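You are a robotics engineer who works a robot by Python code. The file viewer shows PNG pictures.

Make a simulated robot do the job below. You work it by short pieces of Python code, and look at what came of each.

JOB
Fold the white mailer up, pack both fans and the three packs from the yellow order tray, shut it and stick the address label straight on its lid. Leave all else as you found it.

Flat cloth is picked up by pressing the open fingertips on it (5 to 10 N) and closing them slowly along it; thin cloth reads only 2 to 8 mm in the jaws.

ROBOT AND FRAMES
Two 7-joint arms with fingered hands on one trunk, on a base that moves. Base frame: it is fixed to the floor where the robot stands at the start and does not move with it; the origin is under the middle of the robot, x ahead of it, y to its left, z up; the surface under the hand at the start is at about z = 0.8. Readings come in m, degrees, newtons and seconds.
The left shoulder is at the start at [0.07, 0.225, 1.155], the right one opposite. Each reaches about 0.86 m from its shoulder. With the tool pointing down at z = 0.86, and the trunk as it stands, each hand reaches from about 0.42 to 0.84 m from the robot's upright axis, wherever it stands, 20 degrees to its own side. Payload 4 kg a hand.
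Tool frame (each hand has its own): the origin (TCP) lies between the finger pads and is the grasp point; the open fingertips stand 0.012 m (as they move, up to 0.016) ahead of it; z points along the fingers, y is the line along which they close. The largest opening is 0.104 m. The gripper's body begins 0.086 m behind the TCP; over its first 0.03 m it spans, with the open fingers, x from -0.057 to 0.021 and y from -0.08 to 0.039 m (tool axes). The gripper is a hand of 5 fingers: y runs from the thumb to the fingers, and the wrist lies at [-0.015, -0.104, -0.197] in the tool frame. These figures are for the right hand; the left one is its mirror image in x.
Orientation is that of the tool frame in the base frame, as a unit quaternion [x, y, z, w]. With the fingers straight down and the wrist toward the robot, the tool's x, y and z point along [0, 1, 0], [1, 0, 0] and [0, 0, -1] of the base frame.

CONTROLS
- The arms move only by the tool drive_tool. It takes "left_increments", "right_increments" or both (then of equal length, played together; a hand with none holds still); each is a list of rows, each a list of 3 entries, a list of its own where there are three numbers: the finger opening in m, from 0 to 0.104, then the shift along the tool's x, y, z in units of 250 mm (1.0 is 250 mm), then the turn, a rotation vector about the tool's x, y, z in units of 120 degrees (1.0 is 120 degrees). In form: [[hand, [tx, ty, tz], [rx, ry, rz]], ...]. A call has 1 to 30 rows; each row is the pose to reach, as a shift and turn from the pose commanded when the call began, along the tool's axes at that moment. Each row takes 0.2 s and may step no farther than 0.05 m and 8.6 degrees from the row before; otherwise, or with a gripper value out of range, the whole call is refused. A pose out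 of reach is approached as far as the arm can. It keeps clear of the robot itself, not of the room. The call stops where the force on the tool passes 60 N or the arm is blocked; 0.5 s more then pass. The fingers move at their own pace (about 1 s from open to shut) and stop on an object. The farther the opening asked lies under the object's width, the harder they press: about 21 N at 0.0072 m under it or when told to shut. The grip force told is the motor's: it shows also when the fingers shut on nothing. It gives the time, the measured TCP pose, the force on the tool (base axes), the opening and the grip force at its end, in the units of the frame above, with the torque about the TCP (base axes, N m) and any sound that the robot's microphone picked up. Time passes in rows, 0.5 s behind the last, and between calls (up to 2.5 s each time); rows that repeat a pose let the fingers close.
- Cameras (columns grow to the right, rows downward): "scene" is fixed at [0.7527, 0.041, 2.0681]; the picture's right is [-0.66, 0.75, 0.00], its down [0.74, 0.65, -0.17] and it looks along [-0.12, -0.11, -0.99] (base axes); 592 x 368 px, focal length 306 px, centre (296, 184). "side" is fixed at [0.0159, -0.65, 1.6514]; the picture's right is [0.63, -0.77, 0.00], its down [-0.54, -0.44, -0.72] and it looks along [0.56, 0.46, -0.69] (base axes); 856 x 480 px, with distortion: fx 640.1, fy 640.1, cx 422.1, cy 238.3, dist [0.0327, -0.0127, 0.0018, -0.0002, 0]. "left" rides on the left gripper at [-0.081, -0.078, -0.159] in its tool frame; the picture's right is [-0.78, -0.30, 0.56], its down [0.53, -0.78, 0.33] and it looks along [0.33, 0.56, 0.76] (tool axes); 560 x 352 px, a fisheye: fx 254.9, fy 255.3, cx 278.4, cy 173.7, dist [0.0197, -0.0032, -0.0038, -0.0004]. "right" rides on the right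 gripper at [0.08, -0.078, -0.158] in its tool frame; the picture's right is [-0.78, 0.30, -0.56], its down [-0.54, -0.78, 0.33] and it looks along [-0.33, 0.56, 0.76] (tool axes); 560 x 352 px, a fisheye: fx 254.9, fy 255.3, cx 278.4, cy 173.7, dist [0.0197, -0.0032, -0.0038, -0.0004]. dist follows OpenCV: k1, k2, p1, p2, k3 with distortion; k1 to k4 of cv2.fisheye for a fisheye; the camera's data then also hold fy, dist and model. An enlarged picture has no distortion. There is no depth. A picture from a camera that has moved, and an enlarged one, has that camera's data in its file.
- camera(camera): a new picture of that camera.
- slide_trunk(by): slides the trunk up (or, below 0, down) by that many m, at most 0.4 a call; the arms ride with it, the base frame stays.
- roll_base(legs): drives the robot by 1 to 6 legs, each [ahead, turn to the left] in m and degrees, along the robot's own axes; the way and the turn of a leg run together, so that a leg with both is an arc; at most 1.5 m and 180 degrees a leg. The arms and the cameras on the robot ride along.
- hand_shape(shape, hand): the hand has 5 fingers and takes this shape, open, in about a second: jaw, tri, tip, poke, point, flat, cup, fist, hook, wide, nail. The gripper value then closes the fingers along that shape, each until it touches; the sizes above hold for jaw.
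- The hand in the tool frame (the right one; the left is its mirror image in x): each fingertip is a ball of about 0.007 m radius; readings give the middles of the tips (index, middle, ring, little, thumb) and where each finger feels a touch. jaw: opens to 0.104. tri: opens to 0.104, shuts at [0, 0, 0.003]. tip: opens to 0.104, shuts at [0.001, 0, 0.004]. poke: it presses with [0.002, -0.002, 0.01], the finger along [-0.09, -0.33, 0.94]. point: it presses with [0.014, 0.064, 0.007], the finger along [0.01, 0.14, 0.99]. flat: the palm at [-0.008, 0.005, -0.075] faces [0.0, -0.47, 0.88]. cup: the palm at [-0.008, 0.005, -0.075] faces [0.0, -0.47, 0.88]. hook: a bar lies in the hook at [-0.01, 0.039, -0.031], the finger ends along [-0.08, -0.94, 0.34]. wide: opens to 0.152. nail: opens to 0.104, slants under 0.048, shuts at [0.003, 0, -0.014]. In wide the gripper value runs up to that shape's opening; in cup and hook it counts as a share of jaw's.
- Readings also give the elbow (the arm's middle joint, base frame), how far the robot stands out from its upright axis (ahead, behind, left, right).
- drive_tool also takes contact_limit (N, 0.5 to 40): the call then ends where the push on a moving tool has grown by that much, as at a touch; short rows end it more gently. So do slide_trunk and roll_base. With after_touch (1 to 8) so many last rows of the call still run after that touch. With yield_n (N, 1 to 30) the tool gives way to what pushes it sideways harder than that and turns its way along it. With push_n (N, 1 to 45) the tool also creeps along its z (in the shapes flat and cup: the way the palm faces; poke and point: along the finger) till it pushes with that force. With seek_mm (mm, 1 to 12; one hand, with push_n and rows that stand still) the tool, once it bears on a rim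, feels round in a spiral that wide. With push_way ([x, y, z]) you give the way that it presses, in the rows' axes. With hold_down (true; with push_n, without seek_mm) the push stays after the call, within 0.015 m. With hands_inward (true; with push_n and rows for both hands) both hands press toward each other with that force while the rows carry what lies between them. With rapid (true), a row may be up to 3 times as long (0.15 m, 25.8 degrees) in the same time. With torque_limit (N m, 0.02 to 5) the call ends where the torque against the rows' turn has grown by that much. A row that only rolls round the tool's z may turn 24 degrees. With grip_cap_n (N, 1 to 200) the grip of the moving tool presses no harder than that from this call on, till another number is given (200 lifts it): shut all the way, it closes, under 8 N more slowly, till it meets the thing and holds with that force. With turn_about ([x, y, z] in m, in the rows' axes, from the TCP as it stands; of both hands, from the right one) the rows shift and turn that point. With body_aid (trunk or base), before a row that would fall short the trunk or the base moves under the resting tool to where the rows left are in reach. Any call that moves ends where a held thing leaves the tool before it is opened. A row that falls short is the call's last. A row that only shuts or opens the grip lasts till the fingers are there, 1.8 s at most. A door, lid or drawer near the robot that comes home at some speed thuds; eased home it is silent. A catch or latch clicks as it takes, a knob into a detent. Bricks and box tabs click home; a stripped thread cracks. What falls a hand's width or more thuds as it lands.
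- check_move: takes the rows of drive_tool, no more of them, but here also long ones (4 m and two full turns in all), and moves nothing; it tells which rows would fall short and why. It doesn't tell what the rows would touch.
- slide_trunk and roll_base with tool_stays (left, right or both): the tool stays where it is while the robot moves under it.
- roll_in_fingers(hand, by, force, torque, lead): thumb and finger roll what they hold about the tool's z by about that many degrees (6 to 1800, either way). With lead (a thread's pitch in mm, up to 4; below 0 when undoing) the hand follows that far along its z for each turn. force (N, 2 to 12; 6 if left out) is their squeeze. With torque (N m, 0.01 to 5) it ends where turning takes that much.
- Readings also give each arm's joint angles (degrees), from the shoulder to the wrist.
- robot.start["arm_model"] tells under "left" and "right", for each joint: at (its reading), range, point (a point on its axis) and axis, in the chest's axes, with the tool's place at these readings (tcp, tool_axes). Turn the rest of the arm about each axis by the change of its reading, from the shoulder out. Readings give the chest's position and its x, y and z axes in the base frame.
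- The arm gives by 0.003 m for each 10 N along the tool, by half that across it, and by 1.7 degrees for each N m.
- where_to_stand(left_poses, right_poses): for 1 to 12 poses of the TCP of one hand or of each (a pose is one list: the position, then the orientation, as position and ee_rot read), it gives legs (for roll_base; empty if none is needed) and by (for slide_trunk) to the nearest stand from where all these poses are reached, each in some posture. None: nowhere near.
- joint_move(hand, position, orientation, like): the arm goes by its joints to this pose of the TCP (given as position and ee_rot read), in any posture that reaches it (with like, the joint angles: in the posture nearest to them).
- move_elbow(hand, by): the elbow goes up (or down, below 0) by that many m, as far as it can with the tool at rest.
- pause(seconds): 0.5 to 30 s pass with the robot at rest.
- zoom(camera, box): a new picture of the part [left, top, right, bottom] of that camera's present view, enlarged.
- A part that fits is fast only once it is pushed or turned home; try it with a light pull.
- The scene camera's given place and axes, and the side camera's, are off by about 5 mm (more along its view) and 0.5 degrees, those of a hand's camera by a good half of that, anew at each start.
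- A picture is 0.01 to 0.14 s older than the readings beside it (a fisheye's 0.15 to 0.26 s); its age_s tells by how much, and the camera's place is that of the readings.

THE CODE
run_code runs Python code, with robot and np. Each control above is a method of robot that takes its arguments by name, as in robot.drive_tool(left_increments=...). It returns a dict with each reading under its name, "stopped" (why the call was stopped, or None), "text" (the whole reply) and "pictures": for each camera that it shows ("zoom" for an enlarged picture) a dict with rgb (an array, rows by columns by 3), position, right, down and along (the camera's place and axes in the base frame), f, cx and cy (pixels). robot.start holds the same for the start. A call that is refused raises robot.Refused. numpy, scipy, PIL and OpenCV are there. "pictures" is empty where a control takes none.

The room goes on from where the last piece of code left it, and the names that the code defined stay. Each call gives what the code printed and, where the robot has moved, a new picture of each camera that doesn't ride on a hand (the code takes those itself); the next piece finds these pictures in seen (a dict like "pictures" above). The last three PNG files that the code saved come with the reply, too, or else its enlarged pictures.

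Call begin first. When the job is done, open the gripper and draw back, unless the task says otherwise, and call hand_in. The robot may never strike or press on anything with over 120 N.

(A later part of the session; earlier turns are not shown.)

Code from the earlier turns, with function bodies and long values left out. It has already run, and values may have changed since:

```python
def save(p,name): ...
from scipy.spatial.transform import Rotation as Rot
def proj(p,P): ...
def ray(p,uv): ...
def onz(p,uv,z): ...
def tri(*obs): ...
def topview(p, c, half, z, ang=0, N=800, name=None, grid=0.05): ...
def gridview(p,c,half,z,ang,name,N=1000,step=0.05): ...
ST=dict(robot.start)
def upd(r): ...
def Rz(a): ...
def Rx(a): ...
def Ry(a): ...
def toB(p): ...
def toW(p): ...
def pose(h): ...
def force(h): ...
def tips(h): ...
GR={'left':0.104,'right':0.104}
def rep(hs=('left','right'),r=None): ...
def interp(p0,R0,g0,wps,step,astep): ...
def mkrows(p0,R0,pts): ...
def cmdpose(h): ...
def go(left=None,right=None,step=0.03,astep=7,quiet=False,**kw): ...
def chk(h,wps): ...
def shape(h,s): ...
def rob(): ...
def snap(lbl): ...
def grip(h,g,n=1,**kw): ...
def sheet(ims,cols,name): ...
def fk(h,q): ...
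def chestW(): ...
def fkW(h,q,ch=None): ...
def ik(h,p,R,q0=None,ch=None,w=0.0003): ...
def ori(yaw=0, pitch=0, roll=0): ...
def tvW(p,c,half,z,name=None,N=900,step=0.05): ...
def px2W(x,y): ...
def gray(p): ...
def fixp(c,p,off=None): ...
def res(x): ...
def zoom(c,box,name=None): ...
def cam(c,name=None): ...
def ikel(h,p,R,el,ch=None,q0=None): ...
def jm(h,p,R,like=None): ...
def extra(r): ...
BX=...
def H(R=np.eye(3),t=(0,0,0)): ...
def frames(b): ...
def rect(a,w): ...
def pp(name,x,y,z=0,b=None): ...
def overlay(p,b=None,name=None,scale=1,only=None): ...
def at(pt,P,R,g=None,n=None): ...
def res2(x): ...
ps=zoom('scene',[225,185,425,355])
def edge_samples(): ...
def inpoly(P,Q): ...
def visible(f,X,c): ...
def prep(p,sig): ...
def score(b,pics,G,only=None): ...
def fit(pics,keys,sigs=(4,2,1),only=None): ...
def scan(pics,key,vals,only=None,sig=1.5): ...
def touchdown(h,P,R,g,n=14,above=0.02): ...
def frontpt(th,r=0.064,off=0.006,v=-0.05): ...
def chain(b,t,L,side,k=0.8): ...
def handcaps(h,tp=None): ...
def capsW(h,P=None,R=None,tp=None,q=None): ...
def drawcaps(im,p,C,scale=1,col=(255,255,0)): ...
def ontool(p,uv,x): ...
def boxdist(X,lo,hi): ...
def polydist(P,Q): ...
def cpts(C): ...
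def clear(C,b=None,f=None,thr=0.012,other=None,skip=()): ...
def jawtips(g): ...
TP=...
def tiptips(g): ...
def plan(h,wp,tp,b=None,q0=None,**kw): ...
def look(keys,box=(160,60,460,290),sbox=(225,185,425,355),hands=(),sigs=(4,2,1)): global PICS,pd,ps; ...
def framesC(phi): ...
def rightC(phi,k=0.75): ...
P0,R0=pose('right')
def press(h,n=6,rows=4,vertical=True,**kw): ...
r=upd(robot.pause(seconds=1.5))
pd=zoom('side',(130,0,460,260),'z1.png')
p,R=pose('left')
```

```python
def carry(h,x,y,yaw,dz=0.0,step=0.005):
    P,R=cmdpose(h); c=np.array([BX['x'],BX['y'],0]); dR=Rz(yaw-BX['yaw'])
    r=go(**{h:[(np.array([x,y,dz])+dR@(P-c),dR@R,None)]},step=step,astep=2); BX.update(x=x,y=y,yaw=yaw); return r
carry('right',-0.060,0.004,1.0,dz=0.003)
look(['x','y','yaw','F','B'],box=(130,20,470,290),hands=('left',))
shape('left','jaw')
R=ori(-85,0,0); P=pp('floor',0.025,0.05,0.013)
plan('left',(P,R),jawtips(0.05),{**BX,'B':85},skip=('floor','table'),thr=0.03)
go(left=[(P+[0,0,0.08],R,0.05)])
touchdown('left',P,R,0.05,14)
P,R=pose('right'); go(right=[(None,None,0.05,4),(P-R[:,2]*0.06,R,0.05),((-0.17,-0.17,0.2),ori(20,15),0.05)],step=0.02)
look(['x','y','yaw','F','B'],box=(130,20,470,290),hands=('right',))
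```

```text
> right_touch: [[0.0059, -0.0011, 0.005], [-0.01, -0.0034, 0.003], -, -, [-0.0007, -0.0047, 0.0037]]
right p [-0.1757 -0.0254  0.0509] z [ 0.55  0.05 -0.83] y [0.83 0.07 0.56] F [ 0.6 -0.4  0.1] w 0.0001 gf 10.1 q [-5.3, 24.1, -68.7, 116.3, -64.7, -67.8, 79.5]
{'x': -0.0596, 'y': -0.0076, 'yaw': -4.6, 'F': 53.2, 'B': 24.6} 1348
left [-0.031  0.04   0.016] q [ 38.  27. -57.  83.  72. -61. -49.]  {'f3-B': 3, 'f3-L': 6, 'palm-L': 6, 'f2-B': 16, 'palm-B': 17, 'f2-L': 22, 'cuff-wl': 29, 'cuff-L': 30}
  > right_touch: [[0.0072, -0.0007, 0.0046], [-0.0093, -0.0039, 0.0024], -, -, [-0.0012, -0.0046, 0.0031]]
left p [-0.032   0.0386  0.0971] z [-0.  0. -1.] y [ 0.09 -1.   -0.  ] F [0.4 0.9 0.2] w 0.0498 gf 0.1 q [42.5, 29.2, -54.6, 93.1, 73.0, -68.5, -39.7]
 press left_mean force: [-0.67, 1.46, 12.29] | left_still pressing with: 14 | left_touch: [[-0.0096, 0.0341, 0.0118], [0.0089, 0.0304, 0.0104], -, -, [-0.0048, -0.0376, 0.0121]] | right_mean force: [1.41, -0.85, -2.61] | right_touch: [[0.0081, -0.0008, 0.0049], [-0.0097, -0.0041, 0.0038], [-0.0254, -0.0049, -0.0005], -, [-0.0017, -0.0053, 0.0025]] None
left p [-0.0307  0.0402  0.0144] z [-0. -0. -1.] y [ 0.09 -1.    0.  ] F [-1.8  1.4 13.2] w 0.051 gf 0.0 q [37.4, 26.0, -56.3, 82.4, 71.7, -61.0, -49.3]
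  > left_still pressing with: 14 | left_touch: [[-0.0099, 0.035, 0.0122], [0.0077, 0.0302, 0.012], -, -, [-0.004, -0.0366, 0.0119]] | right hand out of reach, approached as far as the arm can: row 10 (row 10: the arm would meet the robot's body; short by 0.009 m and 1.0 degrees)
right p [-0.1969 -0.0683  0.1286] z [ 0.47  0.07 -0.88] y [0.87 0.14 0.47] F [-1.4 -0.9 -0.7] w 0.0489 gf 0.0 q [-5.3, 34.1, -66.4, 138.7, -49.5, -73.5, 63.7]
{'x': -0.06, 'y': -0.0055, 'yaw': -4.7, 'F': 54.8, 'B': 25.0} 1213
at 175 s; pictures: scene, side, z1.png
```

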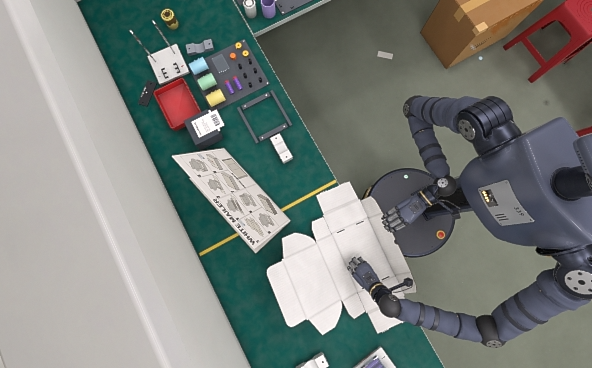

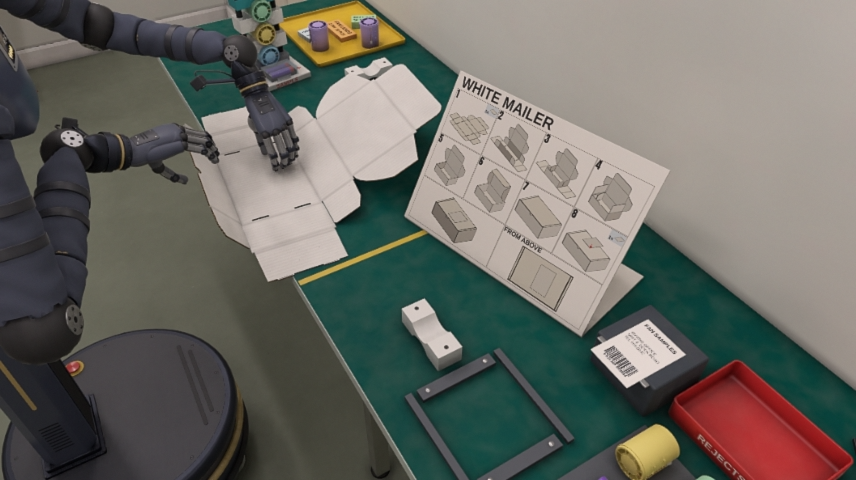

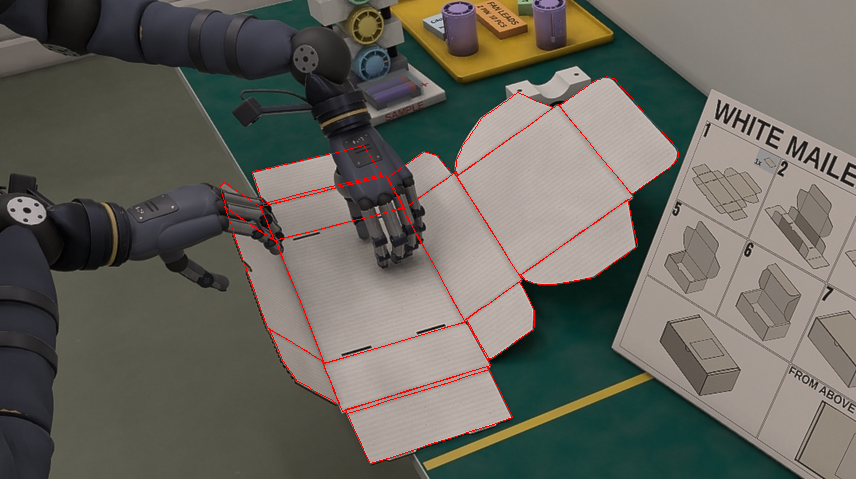

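```python
go(right=[((-0.13,-0.14,0.2),ori(15,15),None),((0.0,-0.16,0.27),ori(10,10),None)],step=0.025)
shape('right','hook'); print(ST['right_fingertips'],ST['right_width'])
HK=np.array([-0.010,0.040,-0.008])
def lidpt(th,r=0.29,off=0.011,v=-0.04): return pp('B',r,v,-off,{**BX,'B':th})
q=None
for th,r_,off,pit in ((25,0.345,0.02,15),(25,0.29,0.011,15),(45,0.29,0.011,20),(70,0.288,0.011,25),(90,0.285,0.011,25)):
    w_=at(HK,lidpt(th,r_,off),ori(BX['yaw']+8,pit)); q=plan('right',w_,TP['hook'],{**BX,'B':th},q0=q,other=capsW('left'),thr=0.025)
```

```text
> left_still pressing with: 14 | left_touch: [-, [0.0082, 0.0311, 0.0115], -, -, [-0.0039, -0.0369, 0.0123]] | right hand out of reach, approached as far as the arm can: row 1 (row 1: the arm would meet the robot's body; short by 0.024 m and 3.0 degrees)
right p [-0.1962 -0.0689  0.1281] z [ 0.47  0.07 -0.88] y [0.87 0.14 0.47] F [-0.  -0.8  0.1] w 0.0489 gf 0.1 q [-5.2, 33.9, -66.4, 138.7, -49.5, -73.6, 63.6]
[[0.0077, 0.0347, -0.0138], [-0.0098, 0.0407, -0.0075], [-0.0281, 0.0325, -0.0161], [-0.0474, 0.0243, -0.0291], [0.0489, 0.049, -0.0435]] 0.0403
right [ 0.301 -0.071  0.113] q [ 68. -11. -26.   7.   0. -24.  26.] ('ERR', np.float64(0.0075), np.float64(1.1)) {'f3-T': 16, 'f0-T': 19, 'f2-T': 21}
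right [ 0.247 -0.066  0.098] q [ 49.  -4. -28.  44.  -4. -43.  28.]  {'f2-T': -7, 'f0-T': -7, 'f1-T': -6, 'f3-T': 2, 'th-T': 16}
right [ 0.195 -0.062  0.179] q [ 40.   0. -28.  77.  -6. -60.  28.]  {'f2-T': -8, 'f0-T': -8, 'f1-T': -8, 'f3-T': 2, 'th-T': 14}
right [ 0.093 -0.053  0.246] q [ 29.   2. -31. 107. -12. -76.  29.]  {'f0-T': -7, 'f2-T': -6, 'f3-T': -2, 'f1-T': 0, 'th-T': 6}
right [-0.005 -0.045  0.264] q [ 21.   2. -37. 126. -19. -89.  29.]  {'f3-T': -7, 'f0-T': -7, 'f2-T': -5, 'th-T': -3, 'f1-T': 1}
at 177 s; pictures: scene, side
```

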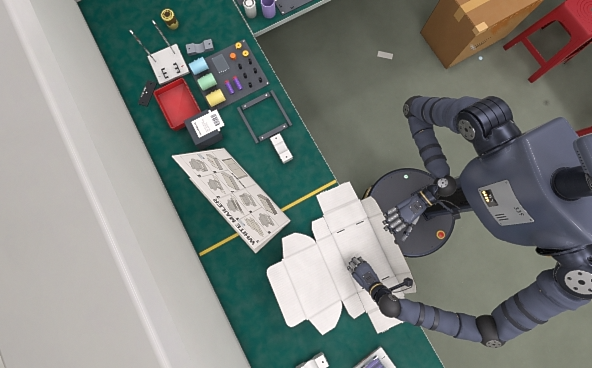

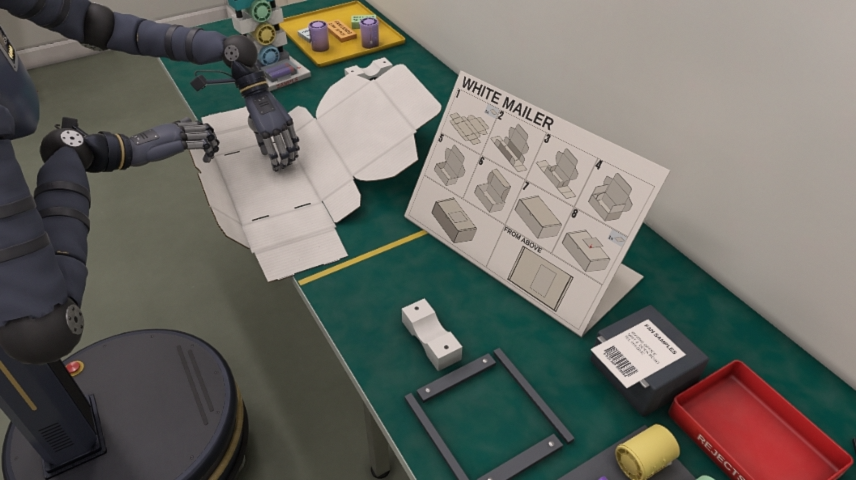

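```python
P,R=pose('right'); print(fkW('right',ST['right_joint angles'])[2].round(3))
for d in ([0.04,0,0],[0.03,0,-0.02],[0.03,0,0.02],[0.03,-0.02,0],[0.05,0,0.05]):
    print(d,chk('right',[(P+d,R)]).split('\n')[0])
```

```text
[[-0.454 -0.162  0.475]
 [-0.454 -0.232  0.475]
 [-0.462 -0.287  0.393]
 [-0.472 -0.4    0.191]
 [-0.439 -0.305  0.198]
 [-0.377 -0.111  0.253]
 [-0.328 -0.103  0.23 ]]
[0.04, 0, 0] every row is in reach
[0.03, 0, -0.02] every row is in reach
[0.03, 0, 0.02] right hand would fall short: row 1 (row 1: the arm would meet the robot's body; short by 0.035 m and 0.0 degrees; another posture of the arm reaches the last pose; with body_aid the robot looks for a place from which the rows are in reach)
[0.03, -0.02, 0] every row is in reach
[0.05, 0, 0.05] right hand would fall short: row 1 (row 1: the arm would meet the robot's body; short by 0.069 m and 0.0 degrees; another posture of the arm reaches the last pose; with body_aid the robot looks for a place from which the rows are in reach)
at 177 s; pictures: scene, side
```

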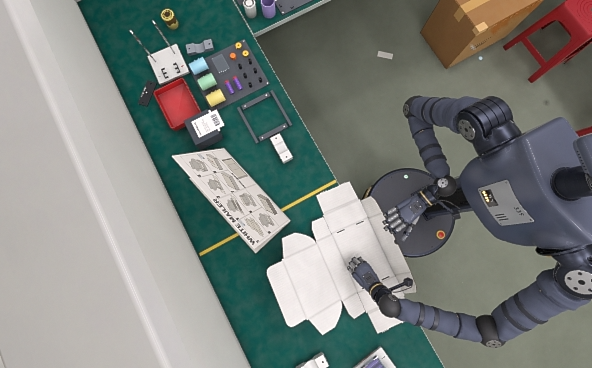

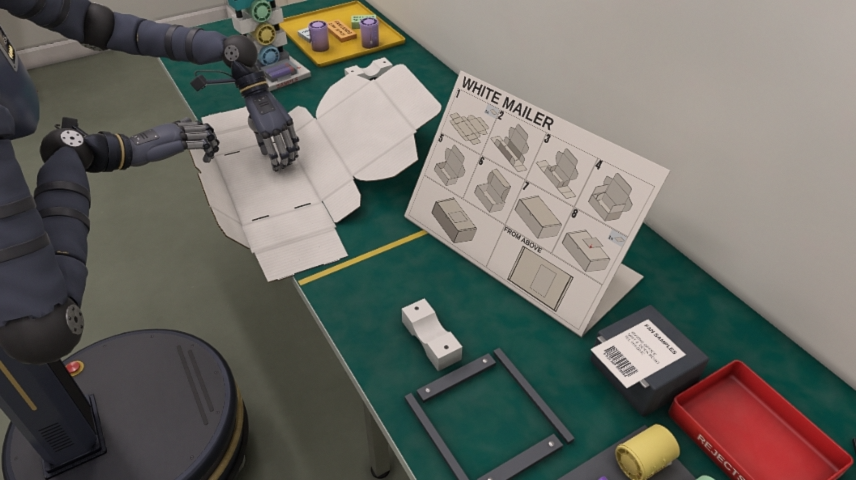

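```python
go(right=[((-0.13,-0.10,0.128),ori(12,22),None),((-0.05,-0.14,0.17),ori(10,10),None),((0.1,-0.09,0.25),ori(5,5),None)],step=0.025)
r=upd(robot.roll_base(legs=[[0.06,0]],tool_stays='left')); print(extra(r),r['stopped'],rob()); rep()
q=None
for th,r_,off,pit in ((25,0.335,-0.03,0),(25,0.335,0.018,0),(25,0.30,0.012,0),(45,0.30,0.011,0),(70,0.298,0.011,15),(90,0.295,0.011,25)):
    w_=at(HK,lidpt(th,r_,off),ori(BX['yaw']+3,pit)); q=plan('right',w_,TP['hook'],{**BX,'B':th},q0=q,other=capsW('left'),thr=0.02)
```

```text
> left_still pressing with: 14 | left_touch: [[-0.0106, 0.0337, 0.0115], [0.0081, 0.0315, 0.0125], -, -, [-0.0042, -0.0372, 0.0119]]
right p [ 0.0995 -0.0884  0.2487] z [ 0.08  0.01 -1.  ] y [0.99 0.09 0.08] F [-1.2 -0.7  0.3] w 0.0403 gf 0.1 q [52.4, 18.9, -44.6, 97.5, 23.6, -89.3, 40.6]
left_still pressing with: 14 | left_touch: [[-0.0098, 0.0344, 0.0121], [0.0084, 0.032, 0.0114], -, -, [-0.0034, -0.0357, 0.0123]] None (array([-0.4607, -0.0111]), -0.1999999999999993)
left p [-0.0314  0.0404  0.0152] z [ 0.   -0.01 -1.  ] y [ 0.09 -1.    0.01] F [-1.5  0.9 14. ] w 0.0492 gf 0.0 q [31.0, 31.7, -57.1, 96.3, 66.3, -59.0, -41.4]
right p [ 0.1583 -0.0881  0.2484] z [ 0.08  0.01 -1.  ] y [0.99 0.09 0.08] F [-0.2 -0.7  0.4] w 0.0403 gf 0.0 q [52.4, 18.9, -44.6, 97.5, 23.6, -89.3, 40.6]
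right [ 0.268 -0.065  0.164] q [ 61.   3. -47.  53.  20. -70.  38.]  {}
right [ 0.288 -0.067  0.12 ] q [ 62.  -1. -48.  38.  20. -59.  35.]  {'f3-T': 10, 'f2-T': 11, 'f0-T': 12, 'f1-T': 17}
right [ 0.254 -0.064  0.111] q [ 56.   4. -49.  54.  17. -65.  40.]  {'f2-T': -7, 'f0-T': -6, 'f1-T': 1, 'f3-T': 4, 'th-T': 9}
right [ 0.197 -0.059  0.199] q [ 55.  10. -47.  79.  19. -86.  44.]  {'f2-T': -7, 'f0-T': -6, 'f1-T': 1, 'f3-T': 3, 'th-T': 7}
right [ 0.094 -0.05   0.261] q [  47.   16.  -51.  115.    5. -100.   55.]  {'f2-T': -7, 'f0-T': -6, 'f3-T': 0, 'f1-T': 1, 'th-T': 6}
right [-0.004 -0.042  0.274] q [  41.   17.  -63.  134.  -12. -111.   60.]  {'f2-T': -6, 'f0-T': -5, 'f3-T': -3, 'f1-T': 1, 'th-T': 5}
at 183 s; pictures: scene, side
```

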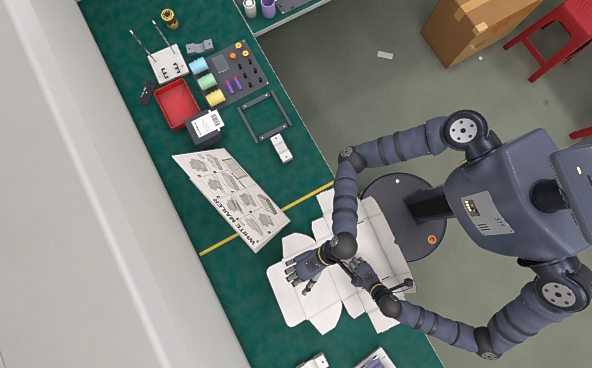

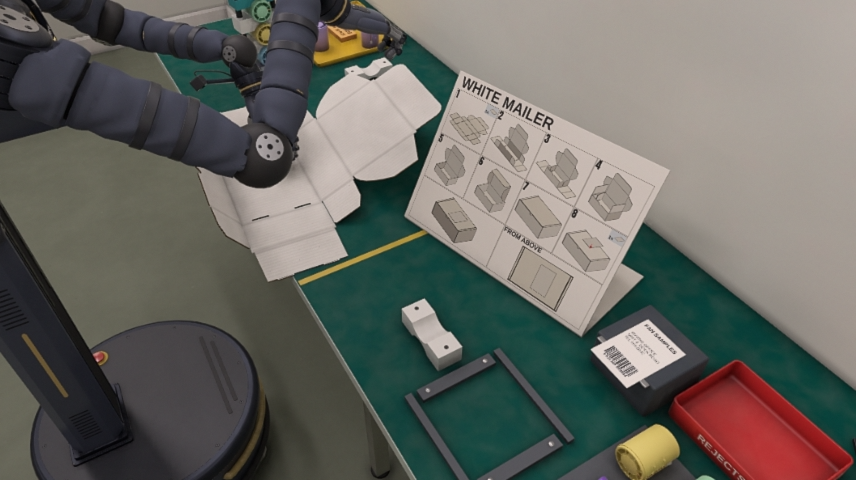

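```python
def hookw(th,r_,off,pit): return at(HK,lidpt(th,r_,off),ori(BX['yaw']+3,pit))
go(right=[hookw(25,0.335,-0.05,0),hookw(25,0.338,0.024,0)],step=0.02)
go(right=[hookw(25,0.300,0.022,-3)],step=0.008)
zoom('side',(280,30,470,190),'z2.png')
go(right=[hookw(t,0.297,0.016,p) for t,p in((35,-2),(45,0),(55,5),(65,12))],step=0.012)
r=upd(robot.pause(seconds=1.0)); print(extra(r))
BX.update(B=55,L=10)
look(None,box=(130,0,470,270),hands=('left','right')); fit(PICS,['B','L','T']); overlay(pd,name='z1.png'); save(PICS[3],'z3.png')
```

```text
> left_still pressing with: 14 | left_touch: [[-0.0097, 0.034, 0.0121], [0.0067, 0.0307, 0.0118], -, -, [-0.0044, -0.0367, 0.0111]]
right p [ 0.2932 -0.0673  0.1183] z [ 0. -0. -1.] y [ 1.   -0.03  0.  ] F [0.  0.  0.4] w 0.0403 gf 0.1 q [63.4, -2.0, -49.1, 34.1, 21.3, -56.2, 35.0]
  > left_still pressing with: 14 | left_touch: [[-0.0095, 0.0312, 0.0125], [0.0086, 0.0298, 0.0124], -, -, [-0.0046, -0.0404, 0.0126]] | right_touch: [[0.0084, 0.0326, -0.0221], -, -, [-0.0513, 0.0256, -0.0242], -]
right p [ 0.2644 -0.0696  0.1071] z [-0.04 -0.01 -1.  ] y [ 1.   -0.02 -0.04] F [15.4 -8.2  7.4] w 0.0403 gf 0.1 q [58.8, 1.9, -49.1, 45.7, 21.1, -63.1, 36.3]
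  > left_still pressing with: 14 | left_touch: [-, [0.0098, 0.031, 0.0118], -, -, [-0.003, -0.0358, 0.0116]] | right_touch: [[0.0081, 0.0317, -0.0189], -, [-0.0278, 0.0295, -0.018], [-0.0491, 0.0394, -0.0315], -]
right p [ 0.1166 -0.0456  0.2443] z [ 0.2  -0.02 -0.98] y [ 0.98 -0.07  0.2 ] F [-0.2  5.3 -7.5] w 0.0398 gf 0.1 q [50.2, 15.0, -53.3, 106.6, 8.5, -98.0, 57.3]
left_mean force: [0.24, -2.53, 15.34] | left_still pressing with: 14 | left_touch: [-, [0.0116, 0.0299, 0.012], -, -, [-0.0037, -0.0362, 0.0115]] | right_mean force: [1.91, 5.13, -7.44] | right_touch: [[0.0094, 0.0308, -0.0191], -, [-0.0277, 0.0287, -0.0186], [-0.0499, 0.0393, -0.0305], -]
{'B': 64.2, 'L': 4.0, 'T': 0.7} 511
at 193 s; pictures: scene, side, z2.png, z1.png, z3.png
```

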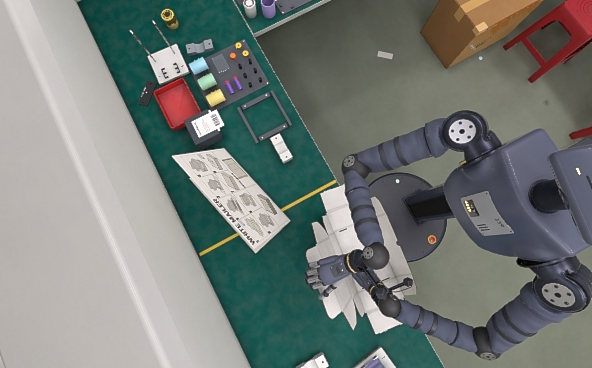

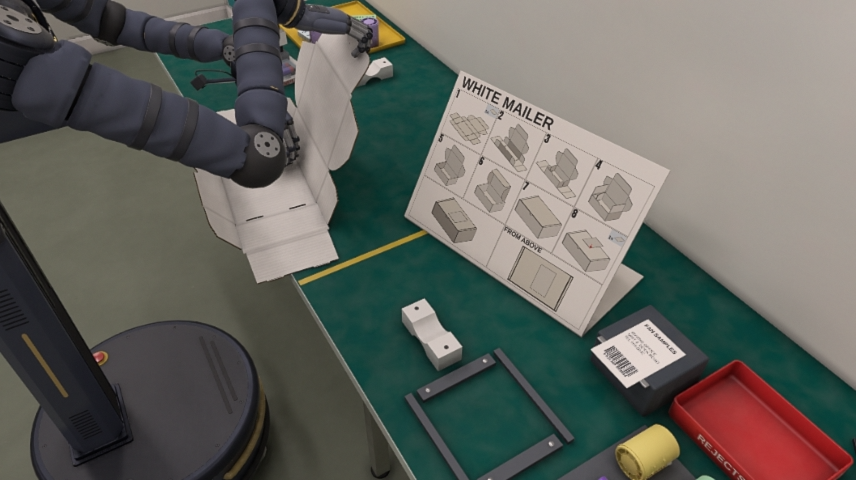

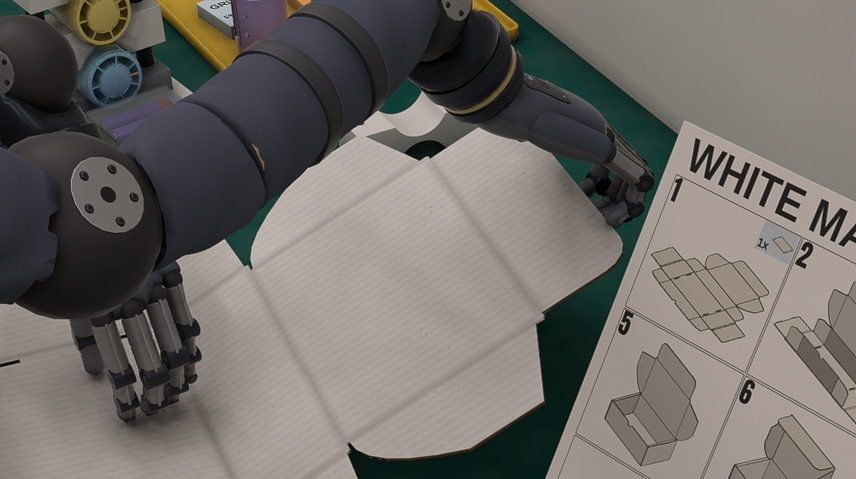

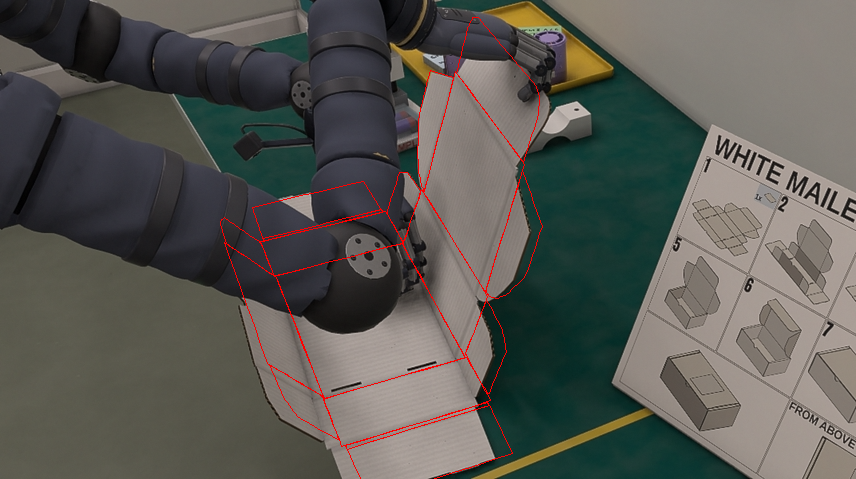

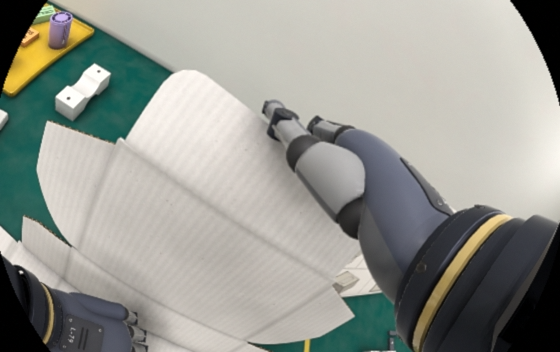

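```python
b0=dict(BX); best=None
for yaw in(-8,-12,-15):
    for x in (-0.06,-0.07):
        BX.update(b0); BX.update(yaw=yaw,x=x); fit(PICS,['x','y','yaw','B','L'],sigs=(3,1.5))
        sc=score(BX,PICS,[prep(p,1.5) for p in PICS])
        if best is None or sc>best[0]: best=(sc,dict(BX))
BX.update(best[1]); fit(PICS,['x','y','yaw','B','L','T','F'],sigs=(2,1)); overlay(pd,name='z1.png'); overlay(ps,name='z2.png',scale=2)
T=np.linalg.inv(frames(BX)['T']); print(tips('right')@T[:3,:3].T+T[:3,3])
```

```text
{'x': -0.0676, 'y': -0.0013, 'yaw': -7.2, 'B': 64.7, 'L': 1.4} 961
{'x': -0.0673, 'y': -0.0011, 'yaw': -7.1, 'B': 63.0, 'L': 4.6} 954
{'x': -0.0672, 'y': -0.0011, 'yaw': -7.1, 'B': 63.6, 'L': 3.4} 955
{'x': -0.0678, 'y': -0.002, 'yaw': -7.0, 'B': 64.7, 'L': 1.4} 958
{'x': -0.0666, 'y': -0.0022, 'yaw': -7.3, 'B': 67.0, 'L': -1.1} 978
{'x': -0.065, 'y': -0.0008, 'yaw': -7.6, 'B': 68.9, 'L': 15.7} 848
{'x': -0.0666, 'y': -0.0026, 'yaw': -7.3, 'B': 67.0, 'L': -1.1, 'T': -12.8, 'F': 55.2} 942
[[ 0.0574 -0.0092 -0.0053]
 [ 0.0569 -0.0276 -0.0122]
 [ 0.0577 -0.0453 -0.0045]
 [ 0.0581 -0.0633  0.013 ]
 [ 0.083   0.0322  0.0061]]
at 193 s; pictures: z1.png, z2.png
```

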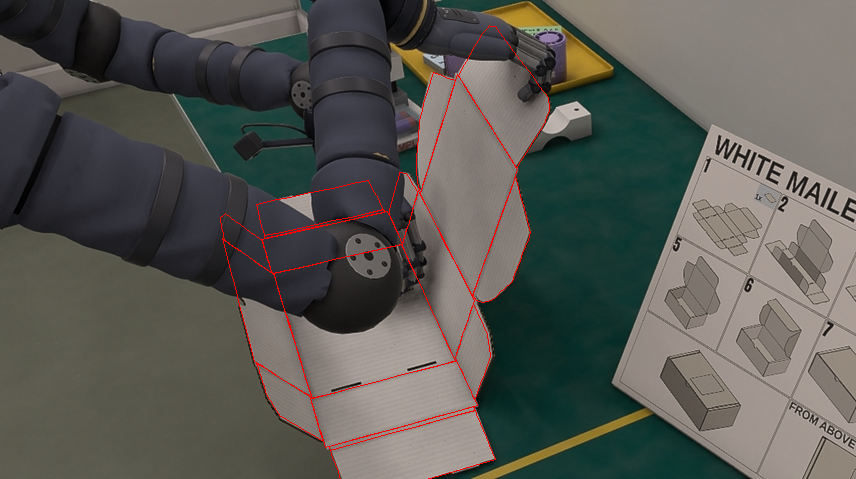

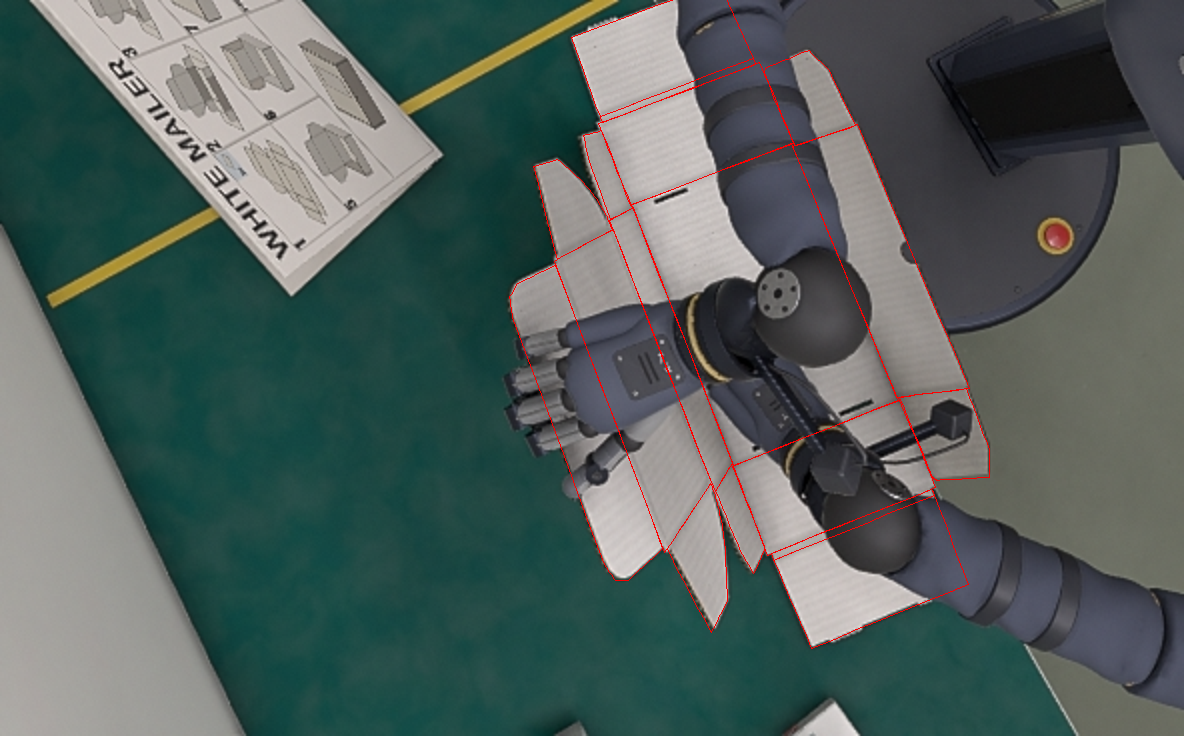

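```python
def swing(h,panel,key,dang,k=1.0,**kw):
    P,R=cmdpose(h); M=frames({**BX,key:BX[key]+dang})[panel]@np.linalg.inv(frames(BX)[panel]); rv=Rot.from_matrix(M[:3,:3]).as_rotvec(); n=max(1,int(abs(dang)/6)); w=[]
    for i in range(1,n+1):
        M=frames({**BX,key:BX[key]+dang*i/n})[panel]@np.linalg.inv(frames(BX)[panel])
        w.append((M[:3,:3]@P+M[:3,3],Rot.from_rotvec(rv*k*i/n).as_matrix()@R,None))
    r=go(**{h:w},**kw); BX[key]+=dang; return r
swing('right','B','B',-15,step=0.012)
r=shape('right','flat'); print(extra(r)); rep('right')
P,R=pose('right'); d=frames(BX)['B'][:3,0]
go(right=[(P+d*0.02+[0.005,0,0],R,None),(P+d*0.05+[0.0,0,0.02],R,None)],step=0.006)
BX.update(B=38,L=0,T=0)
look(None,box=(130,0,470,270),hands=('left','right')); scan(PICS,'B',np.arange(20,70,1.),only=['B','L','T','wl','wr','eBl','eBr']); fit(PICS,['x','y','yaw','B','L','T']); overlay(pd,name='z1.png')
```

```text
> left_still pressing with: 14 | left_touch: [-, [0.0107, 0.0301, 0.0123], -, -, [-0.0038, -0.0361, 0.0118]] | right_touch: [[0.008, 0.0311, -0.021], -, [-0.0271, 0.0278, -0.0181], [-0.0495, 0.0385, -0.0313], -]
right p [ 0.176  -0.0519  0.2076] z [-0.06  0.   -1.  ] y [ 1.   -0.08 -0.06] F [-4.5  3.4 -7.9] w 0.0397 gf 0.0 q [55.9, 9.3, -48.1, 81.6, 20.8, -92.3, 48.1]
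left_still pressing with: 14 | left_touch: [-, [0.0081, 0.0309, 0.0121], -, -, [-0.0042, -0.0371, 0.0121]]
right p [ 0.1793 -0.052   0.213 ] z [-0.06  0.03 -1.  ] y [ 1.   -0.05 -0.06] F [ 0.2 -0.2 -0.3] w 0.0961 gf 0.0 q [55.8, 9.9, -47.0, 81.9, 22.5, -91.0, 46.5]
  > left_still pressing with: 14 | left_touch: [-, [0.0082, 0.0309, 0.0119], -, -, [-0.0048, -0.0372, 0.0117]]
right p [ 0.2082 -0.056   0.2722] z [-0.06  0.03 -1.  ] y [ 1.   -0.04 -0.06] F [ 0.8 -0.3  0. ] w 0.0961 gf 0.1 q [64.4, 7.8, -45.2, 74.4, 26.3, -92.5, 42.8]
B 29.0 590 med 194
{'x': -0.0661, 'y': -0.0027, 'yaw': -7.0, 'B': 31.2, 'L': -2.2, 'T': -3.1} 1134
at 199 s; pictures: scene, side, z1.png
```

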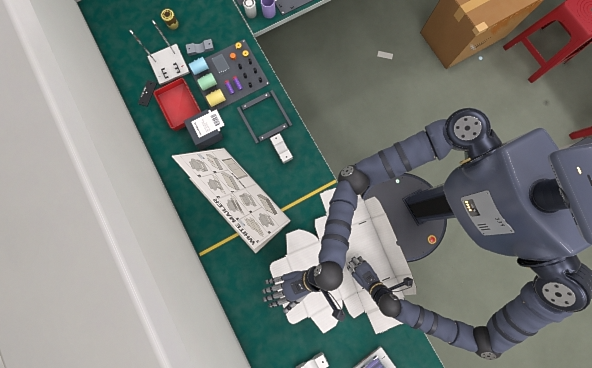

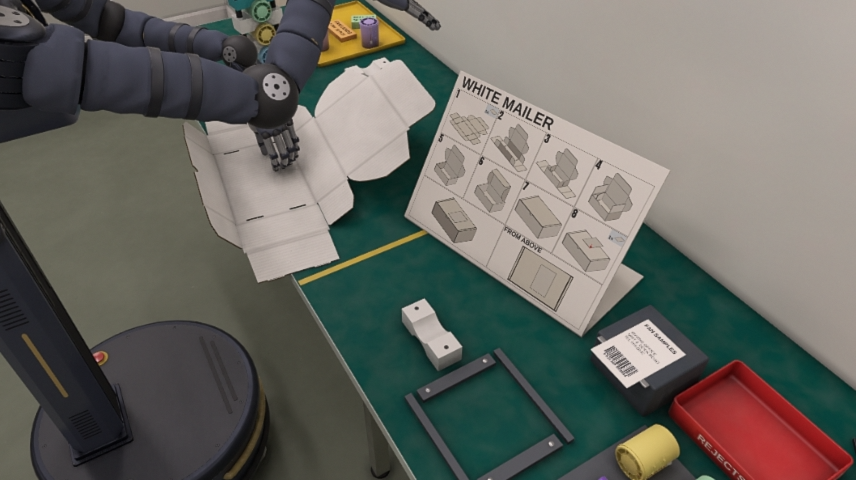

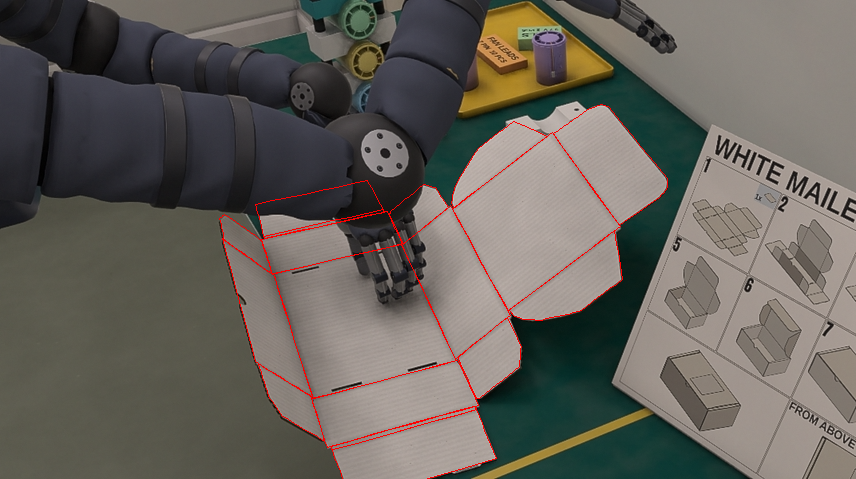

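```python
shape('right','tri'); P,R=pose('right'); go(right=[(P+[0,0,-0.02],ori(BX['yaw'],-10),0.085,3)],quiet=True)
IX=(np.array(ST['right_fingertips'][0])+np.array(ST['right_fingertips'][1]))/2; print(IX)
def hookw(th,r_,off,pit,v=-0.01): return at(IX,lidpt(th,r_,off,v),ori(BX['yaw'],pit))
q=None
for a in ((29,0.34,-0.03,-10),(29,0.335,0.035,-10),(29,0.303,0.022,-10),(40,0.303,0.02,-10)):
    q=plan('right',hookw(*a),np.array(ST['right_fingertips']),{**BX,'B':a[0],'L':0,'T':0},q0=q,other=capsW('left'),thr=0.02)
print(chk('right',[hookw(29,0.34,-0.03,-10),hookw(29,0.335,0.035,-10)]).split('\n')[0])
Rl=ori(BX['yaw']-72); Pl=pp('Il',0.04,-0.025,0.013); print(Pl)
for B in(60,100,135): plan('left',(Pl,Rl),jawtips(0.04),{**BX,'B':B,'L':15},skip=('Il','table','Al','Sl'),thr=0.04)
```

```text
[0.0007 0.0495 0.0042]
right [ 0.246 -0.052  0.207] q [ 68.  -0. -46.  49.  26. -83.  40.]  {}
right [ 0.273 -0.055  0.148] q [ 70.  -6. -46.  27.  26. -67.  35.]  {'f2-T': 16}
right [ 0.239 -0.051  0.143] q [ 62.  -0. -48.  48.  24. -77.  42.]  {'f0-T': -2, 'f1-T': 4, 'f2-T': 16}
right [ 0.209 -0.047  0.195] q [ 61.   4. -47.  63.  24. -89.  45.]  {'f0-T': 2, 'f1-T': 7, 'f2-T': 17}
every row is in reach
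[-0.0104  0.2459  0.016 ]
left [-0.01   0.246  0.016] q [ 23.  52. -43.  91.  89. -59. -65.]  {'cuff-stand': 20, 'fore-stand': 21, 'f2-eBl': 30, 'palm-stand': 31, 'f1-eBl': 34, 'f3-eBl': 35}
left [-0.01   0.246  0.016] q [ 23.  52. -43.  91.  89. -59. -65.]  {'f2-eBl': 12, 'f1-eBl': 14, 'cuff-stand': 20, 'fore-stand': 21, 'f3-eBl': 26, 'palm-stand': 31, 'f0-eBl': 34}
left [-0.01   0.246  0.016] q [ 23.  52. -43.  91.  89. -59. -65.]  {'f1-eBl': 1, 'f0-eBl': 3, 'f2-eBl': 16, 'cuff-stand': 20, 'fore-stand': 21, 'palm-stand': 31, 'f3-eBl': 34}
at 201 s; pictures: scene, side
```

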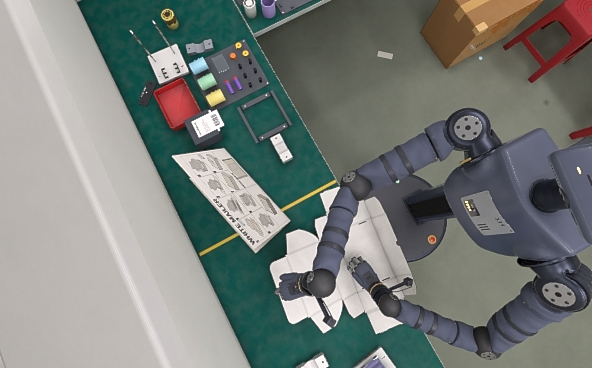

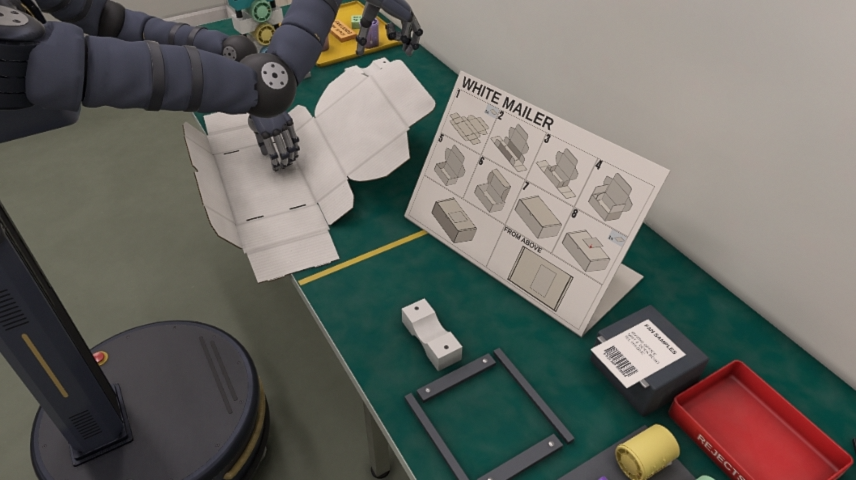

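```python
go(right=[hookw(29,0.34,-0.03,-10),hookw(29,0.335,0.035,-10)],step=0.015)
go(right=[hookw(29,0.305,0.024,-10),hookw(32,0.303,0.022,-10)],step=0.008,contact_limit=5)
P,R=pose('left'); Pl=pp('Il',0.046,0.0,0.013)
go(left=[(P+[0,0,0.03],R,0.04),(Pl+[0,0,0.04],Rl,0.04)],step=0.02)
look(['x','y','yaw','B'],box=(130,0,470,270),hands=('left',))
Pl=pp('Il',0.046,0.0,0.013)
touchdown('left',Pl,Rl,0.04,14)
go(right=[hookw(t,0.300,0.018,p) for t,p in((42,-8),(52,-3),(62,3),(72,10))],step=0.012,contact_limit=6)
BX.update(B=62,L=12,T=0)
look(['x','y','yaw','B','L','T'],box=(130,0,470,270),hands=('left','right'))
```

```text
> left_still pressing with: 14 | left_touch: [[-0.0102, 0.0354, 0.0123], [0.0067, 0.0305, 0.0117], -, -, [-0.0035, -0.0373, 0.0115]]
right p [ 0.2747 -0.0559  0.1491] z [-0.17  0.01 -0.98] y [ 0.98 -0.12 -0.17] F [-0.6 -0.8  0.7] w 0.0861 gf 0.1 q [72.9, -5.3, -59.9, 25.5, 38.1, -65.5, 37.7]
  > left_still pressing with: 14 | left_touch: [[-0.0093, 0.0341, 0.0127], [0.0084, 0.0301, 0.0119], -, -, [-0.0036, -0.037, 0.0113]] | right_touch: [[0.0088, 0.0431, -0.0203], -, -, -, -]
right p [ 0.2337 -0.0496  0.1583] z [-0.17  0.03 -0.98] y [ 0.98 -0.12 -0.18] F [ 1.5 -0.4  1.2] w 0.0862 gf 0.0 q [69.2, 5.8, -66.2, 52.1, 40.4, -75.2, 50.2]
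left p [-0.0383  0.2541  0.0525] z [-0.  0. -1.] y [ 0.19 -0.98 -0.  ] F [-0.3 -0.4  0. ] w 0.0381 gf 0.1 q [21.8, 60.6, -42.7, 101.5, 91.3, -57.5, -60.3]
{'x': -0.0652, 'y': -0.0052, 'yaw': -6.9, 'B': 35.5} 1022
 press left_mean force: [-0.81, 1.16, 13.31] | left_still pressing with: 14 | left_touch: [[-0.0108, 0.0286, 0.0122], -, -, -, [-0.0045, -0.0322, 0.0129]] | right_mean force: [0.37, 0.12, 0.13] | right_touch: [[0.0102, 0.0418, -0.0209], -, -, -, -] None
left p [-0.0337  0.2531  0.014 ] z [-0. -0. -1.] y [ 0.19 -0.98  0.  ] F [-2.1  1.7 15.1] w 0.0393 gf 0.0 q [20.7, 56.3, -43.8, 94.9, 90.8, -56.2, -65.6]
  > left_still pressing with: 14 | left_touch: [[-0.0094, 0.029, 0.0123], -, -, -, [-0.004, -0.0306, 0.0115]] | right_touch: [[0.0096, 0.0419, -0.0179], -, -, -, -]
right p [ 0.0747 -0.0316  0.2751] z [ 0.17 -0.02 -0.98] y [ 0.98 -0.12  0.18] F [ 0.1  0.3 -0.6] w 0.0861 gf 0.0 q [67.5, 19.2, -70.3, 112.6, 24.9, -105.3, 78.7]
{'x': -0.0699, 'y': -0.0051, 'yaw': -6.5, 'B': 62.4, 'L': 11.6, 'T': 0.9} 911
at 223 s; pictures: scene, side, z1.png
```

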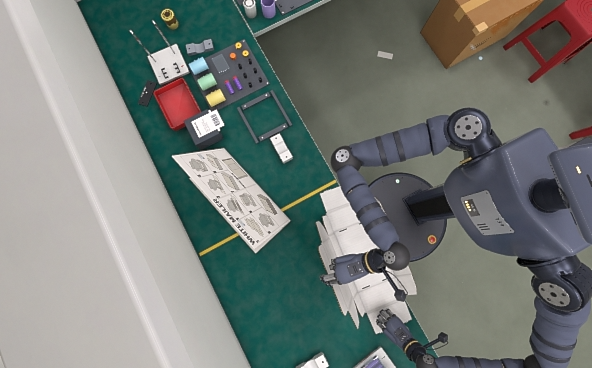

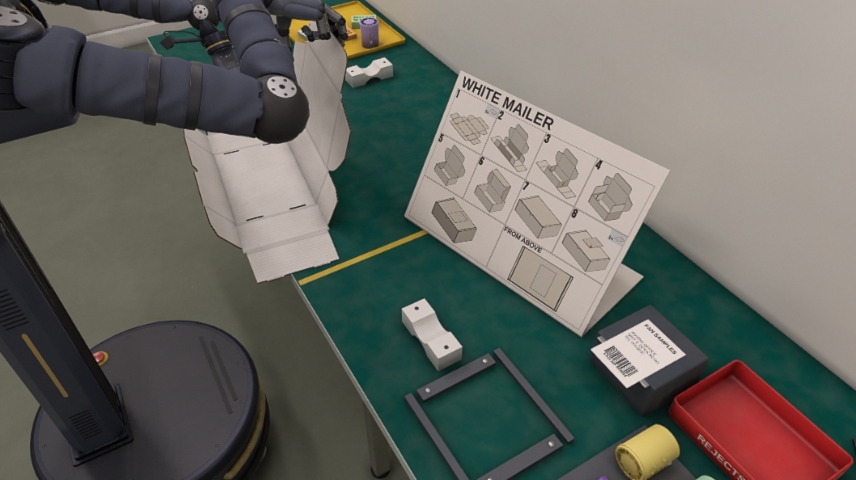

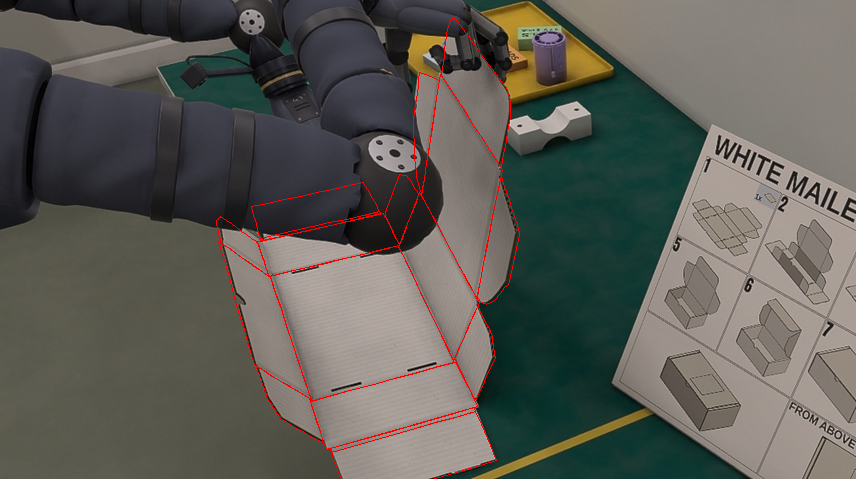

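```python
r=upd(robot.roll_base(legs=[[-0.135,0]],tool_stays='both')); print(extra(r),r['stopped'],rob()); rep()
def hookw(th,r_,off,pit,yw=0,v=-0.01): return at(IX,lidpt(th,r_,off,v),ori(BX['yaw']+yw,pit))
W1=[hookw(t,r_,0.016,p,yw) for t,r_,p,yw in((82,0.299,18,0),(92,0.297,22,5),(102,0.295,20,12),(112,0.293,15,20),(122,0.291,10,28),(132,0.29,5,35),(142,0.29,0,40),(150,0.29,-5,45))]
print(chk('right',W1).split('\n')[0])
```

```text
left_still pressing with: 14 | left_touch: [[-0.0101, 0.0279, 0.0124], -, -, -, [-0.0043, -0.0323, 0.0124]] | right_touch: [[0.0107, 0.0422, -0.0172], -, -, -, -] None (array([-0.598 , -0.0076]), -0.3000000000000007)
left p [-0.0328  0.2525  0.0151] z [-0. -0. -1.] y [ 0.19 -0.98  0.  ] F [-2.6 -0.5 15.1] w 0.0383 gf 0.0 q [41.1, 36.8, -45.2, 60.0, 89.8, -68.6, -78.1]
right p [ 0.0743 -0.0327  0.2751] z [ 0.17 -0.02 -0.98] y [ 0.98 -0.12  0.18] F [0.5 0.1 0.2] w 0.0852 gf 0.1 q [72.0, 13.3, -68.1, 82.4, 26.1, -85.8, 65.9]
every row is in reach
at 227 s; pictures: scene, side
```

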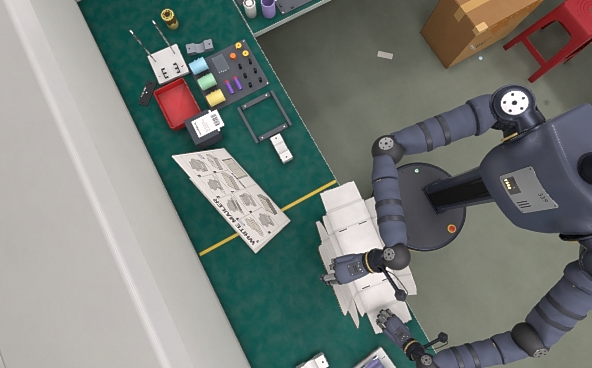

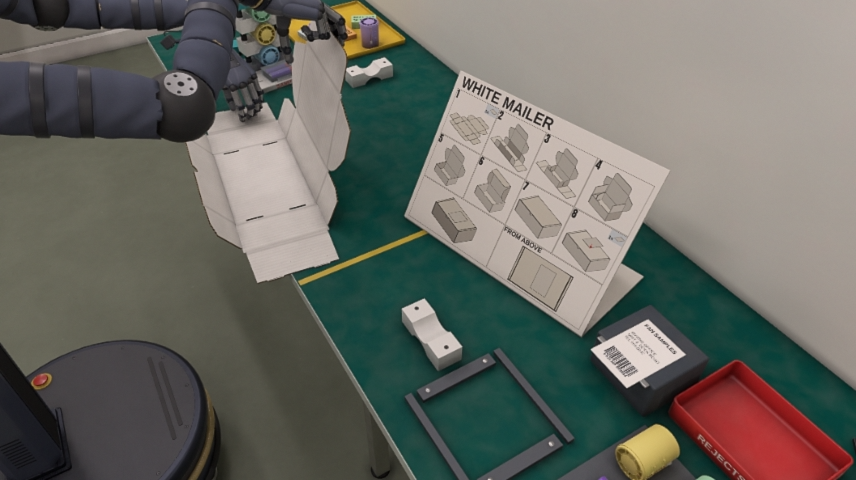

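```python
go(right=W1[:6],step=0.012,contact_limit=6)
BX.update(B=118,L=16,T=3)
look(['x','y','yaw','B','L','T'],box=(110,0,450,270),hands=('left','right')); save(PICS[2],'z2.png'); save(PICS[3],'z3.png')
```

```text
> left_still pressing with: 14 | left_touch: [[-0.0086, 0.0289, 0.0122], [0.0072, 0.0257, 0.0117], -, -, [-0.0038, -0.0313, 0.0121]] | right_touch: [[0.0114, 0.0451, 0.0074], -, -, -, -]
right p [-0.2151 -0.0259  0.2296] z [ 0.08  0.04 -1.  ] y [0.88 0.47 0.09] F [ 1.1 -0.   0.5] w 0.0864 gf 0.0 q [60.0, 32.6, -76.2, 139.3, 31.2, -90.9, 66.0]
{'x': -0.0662, 'y': -0.0052, 'yaw': -7.1, 'B': 121.8, 'L': 13.8, 'T': -1.8} 1232
at 240 s; pictures: scene, side, z1.png, z2.png, z3.png
```

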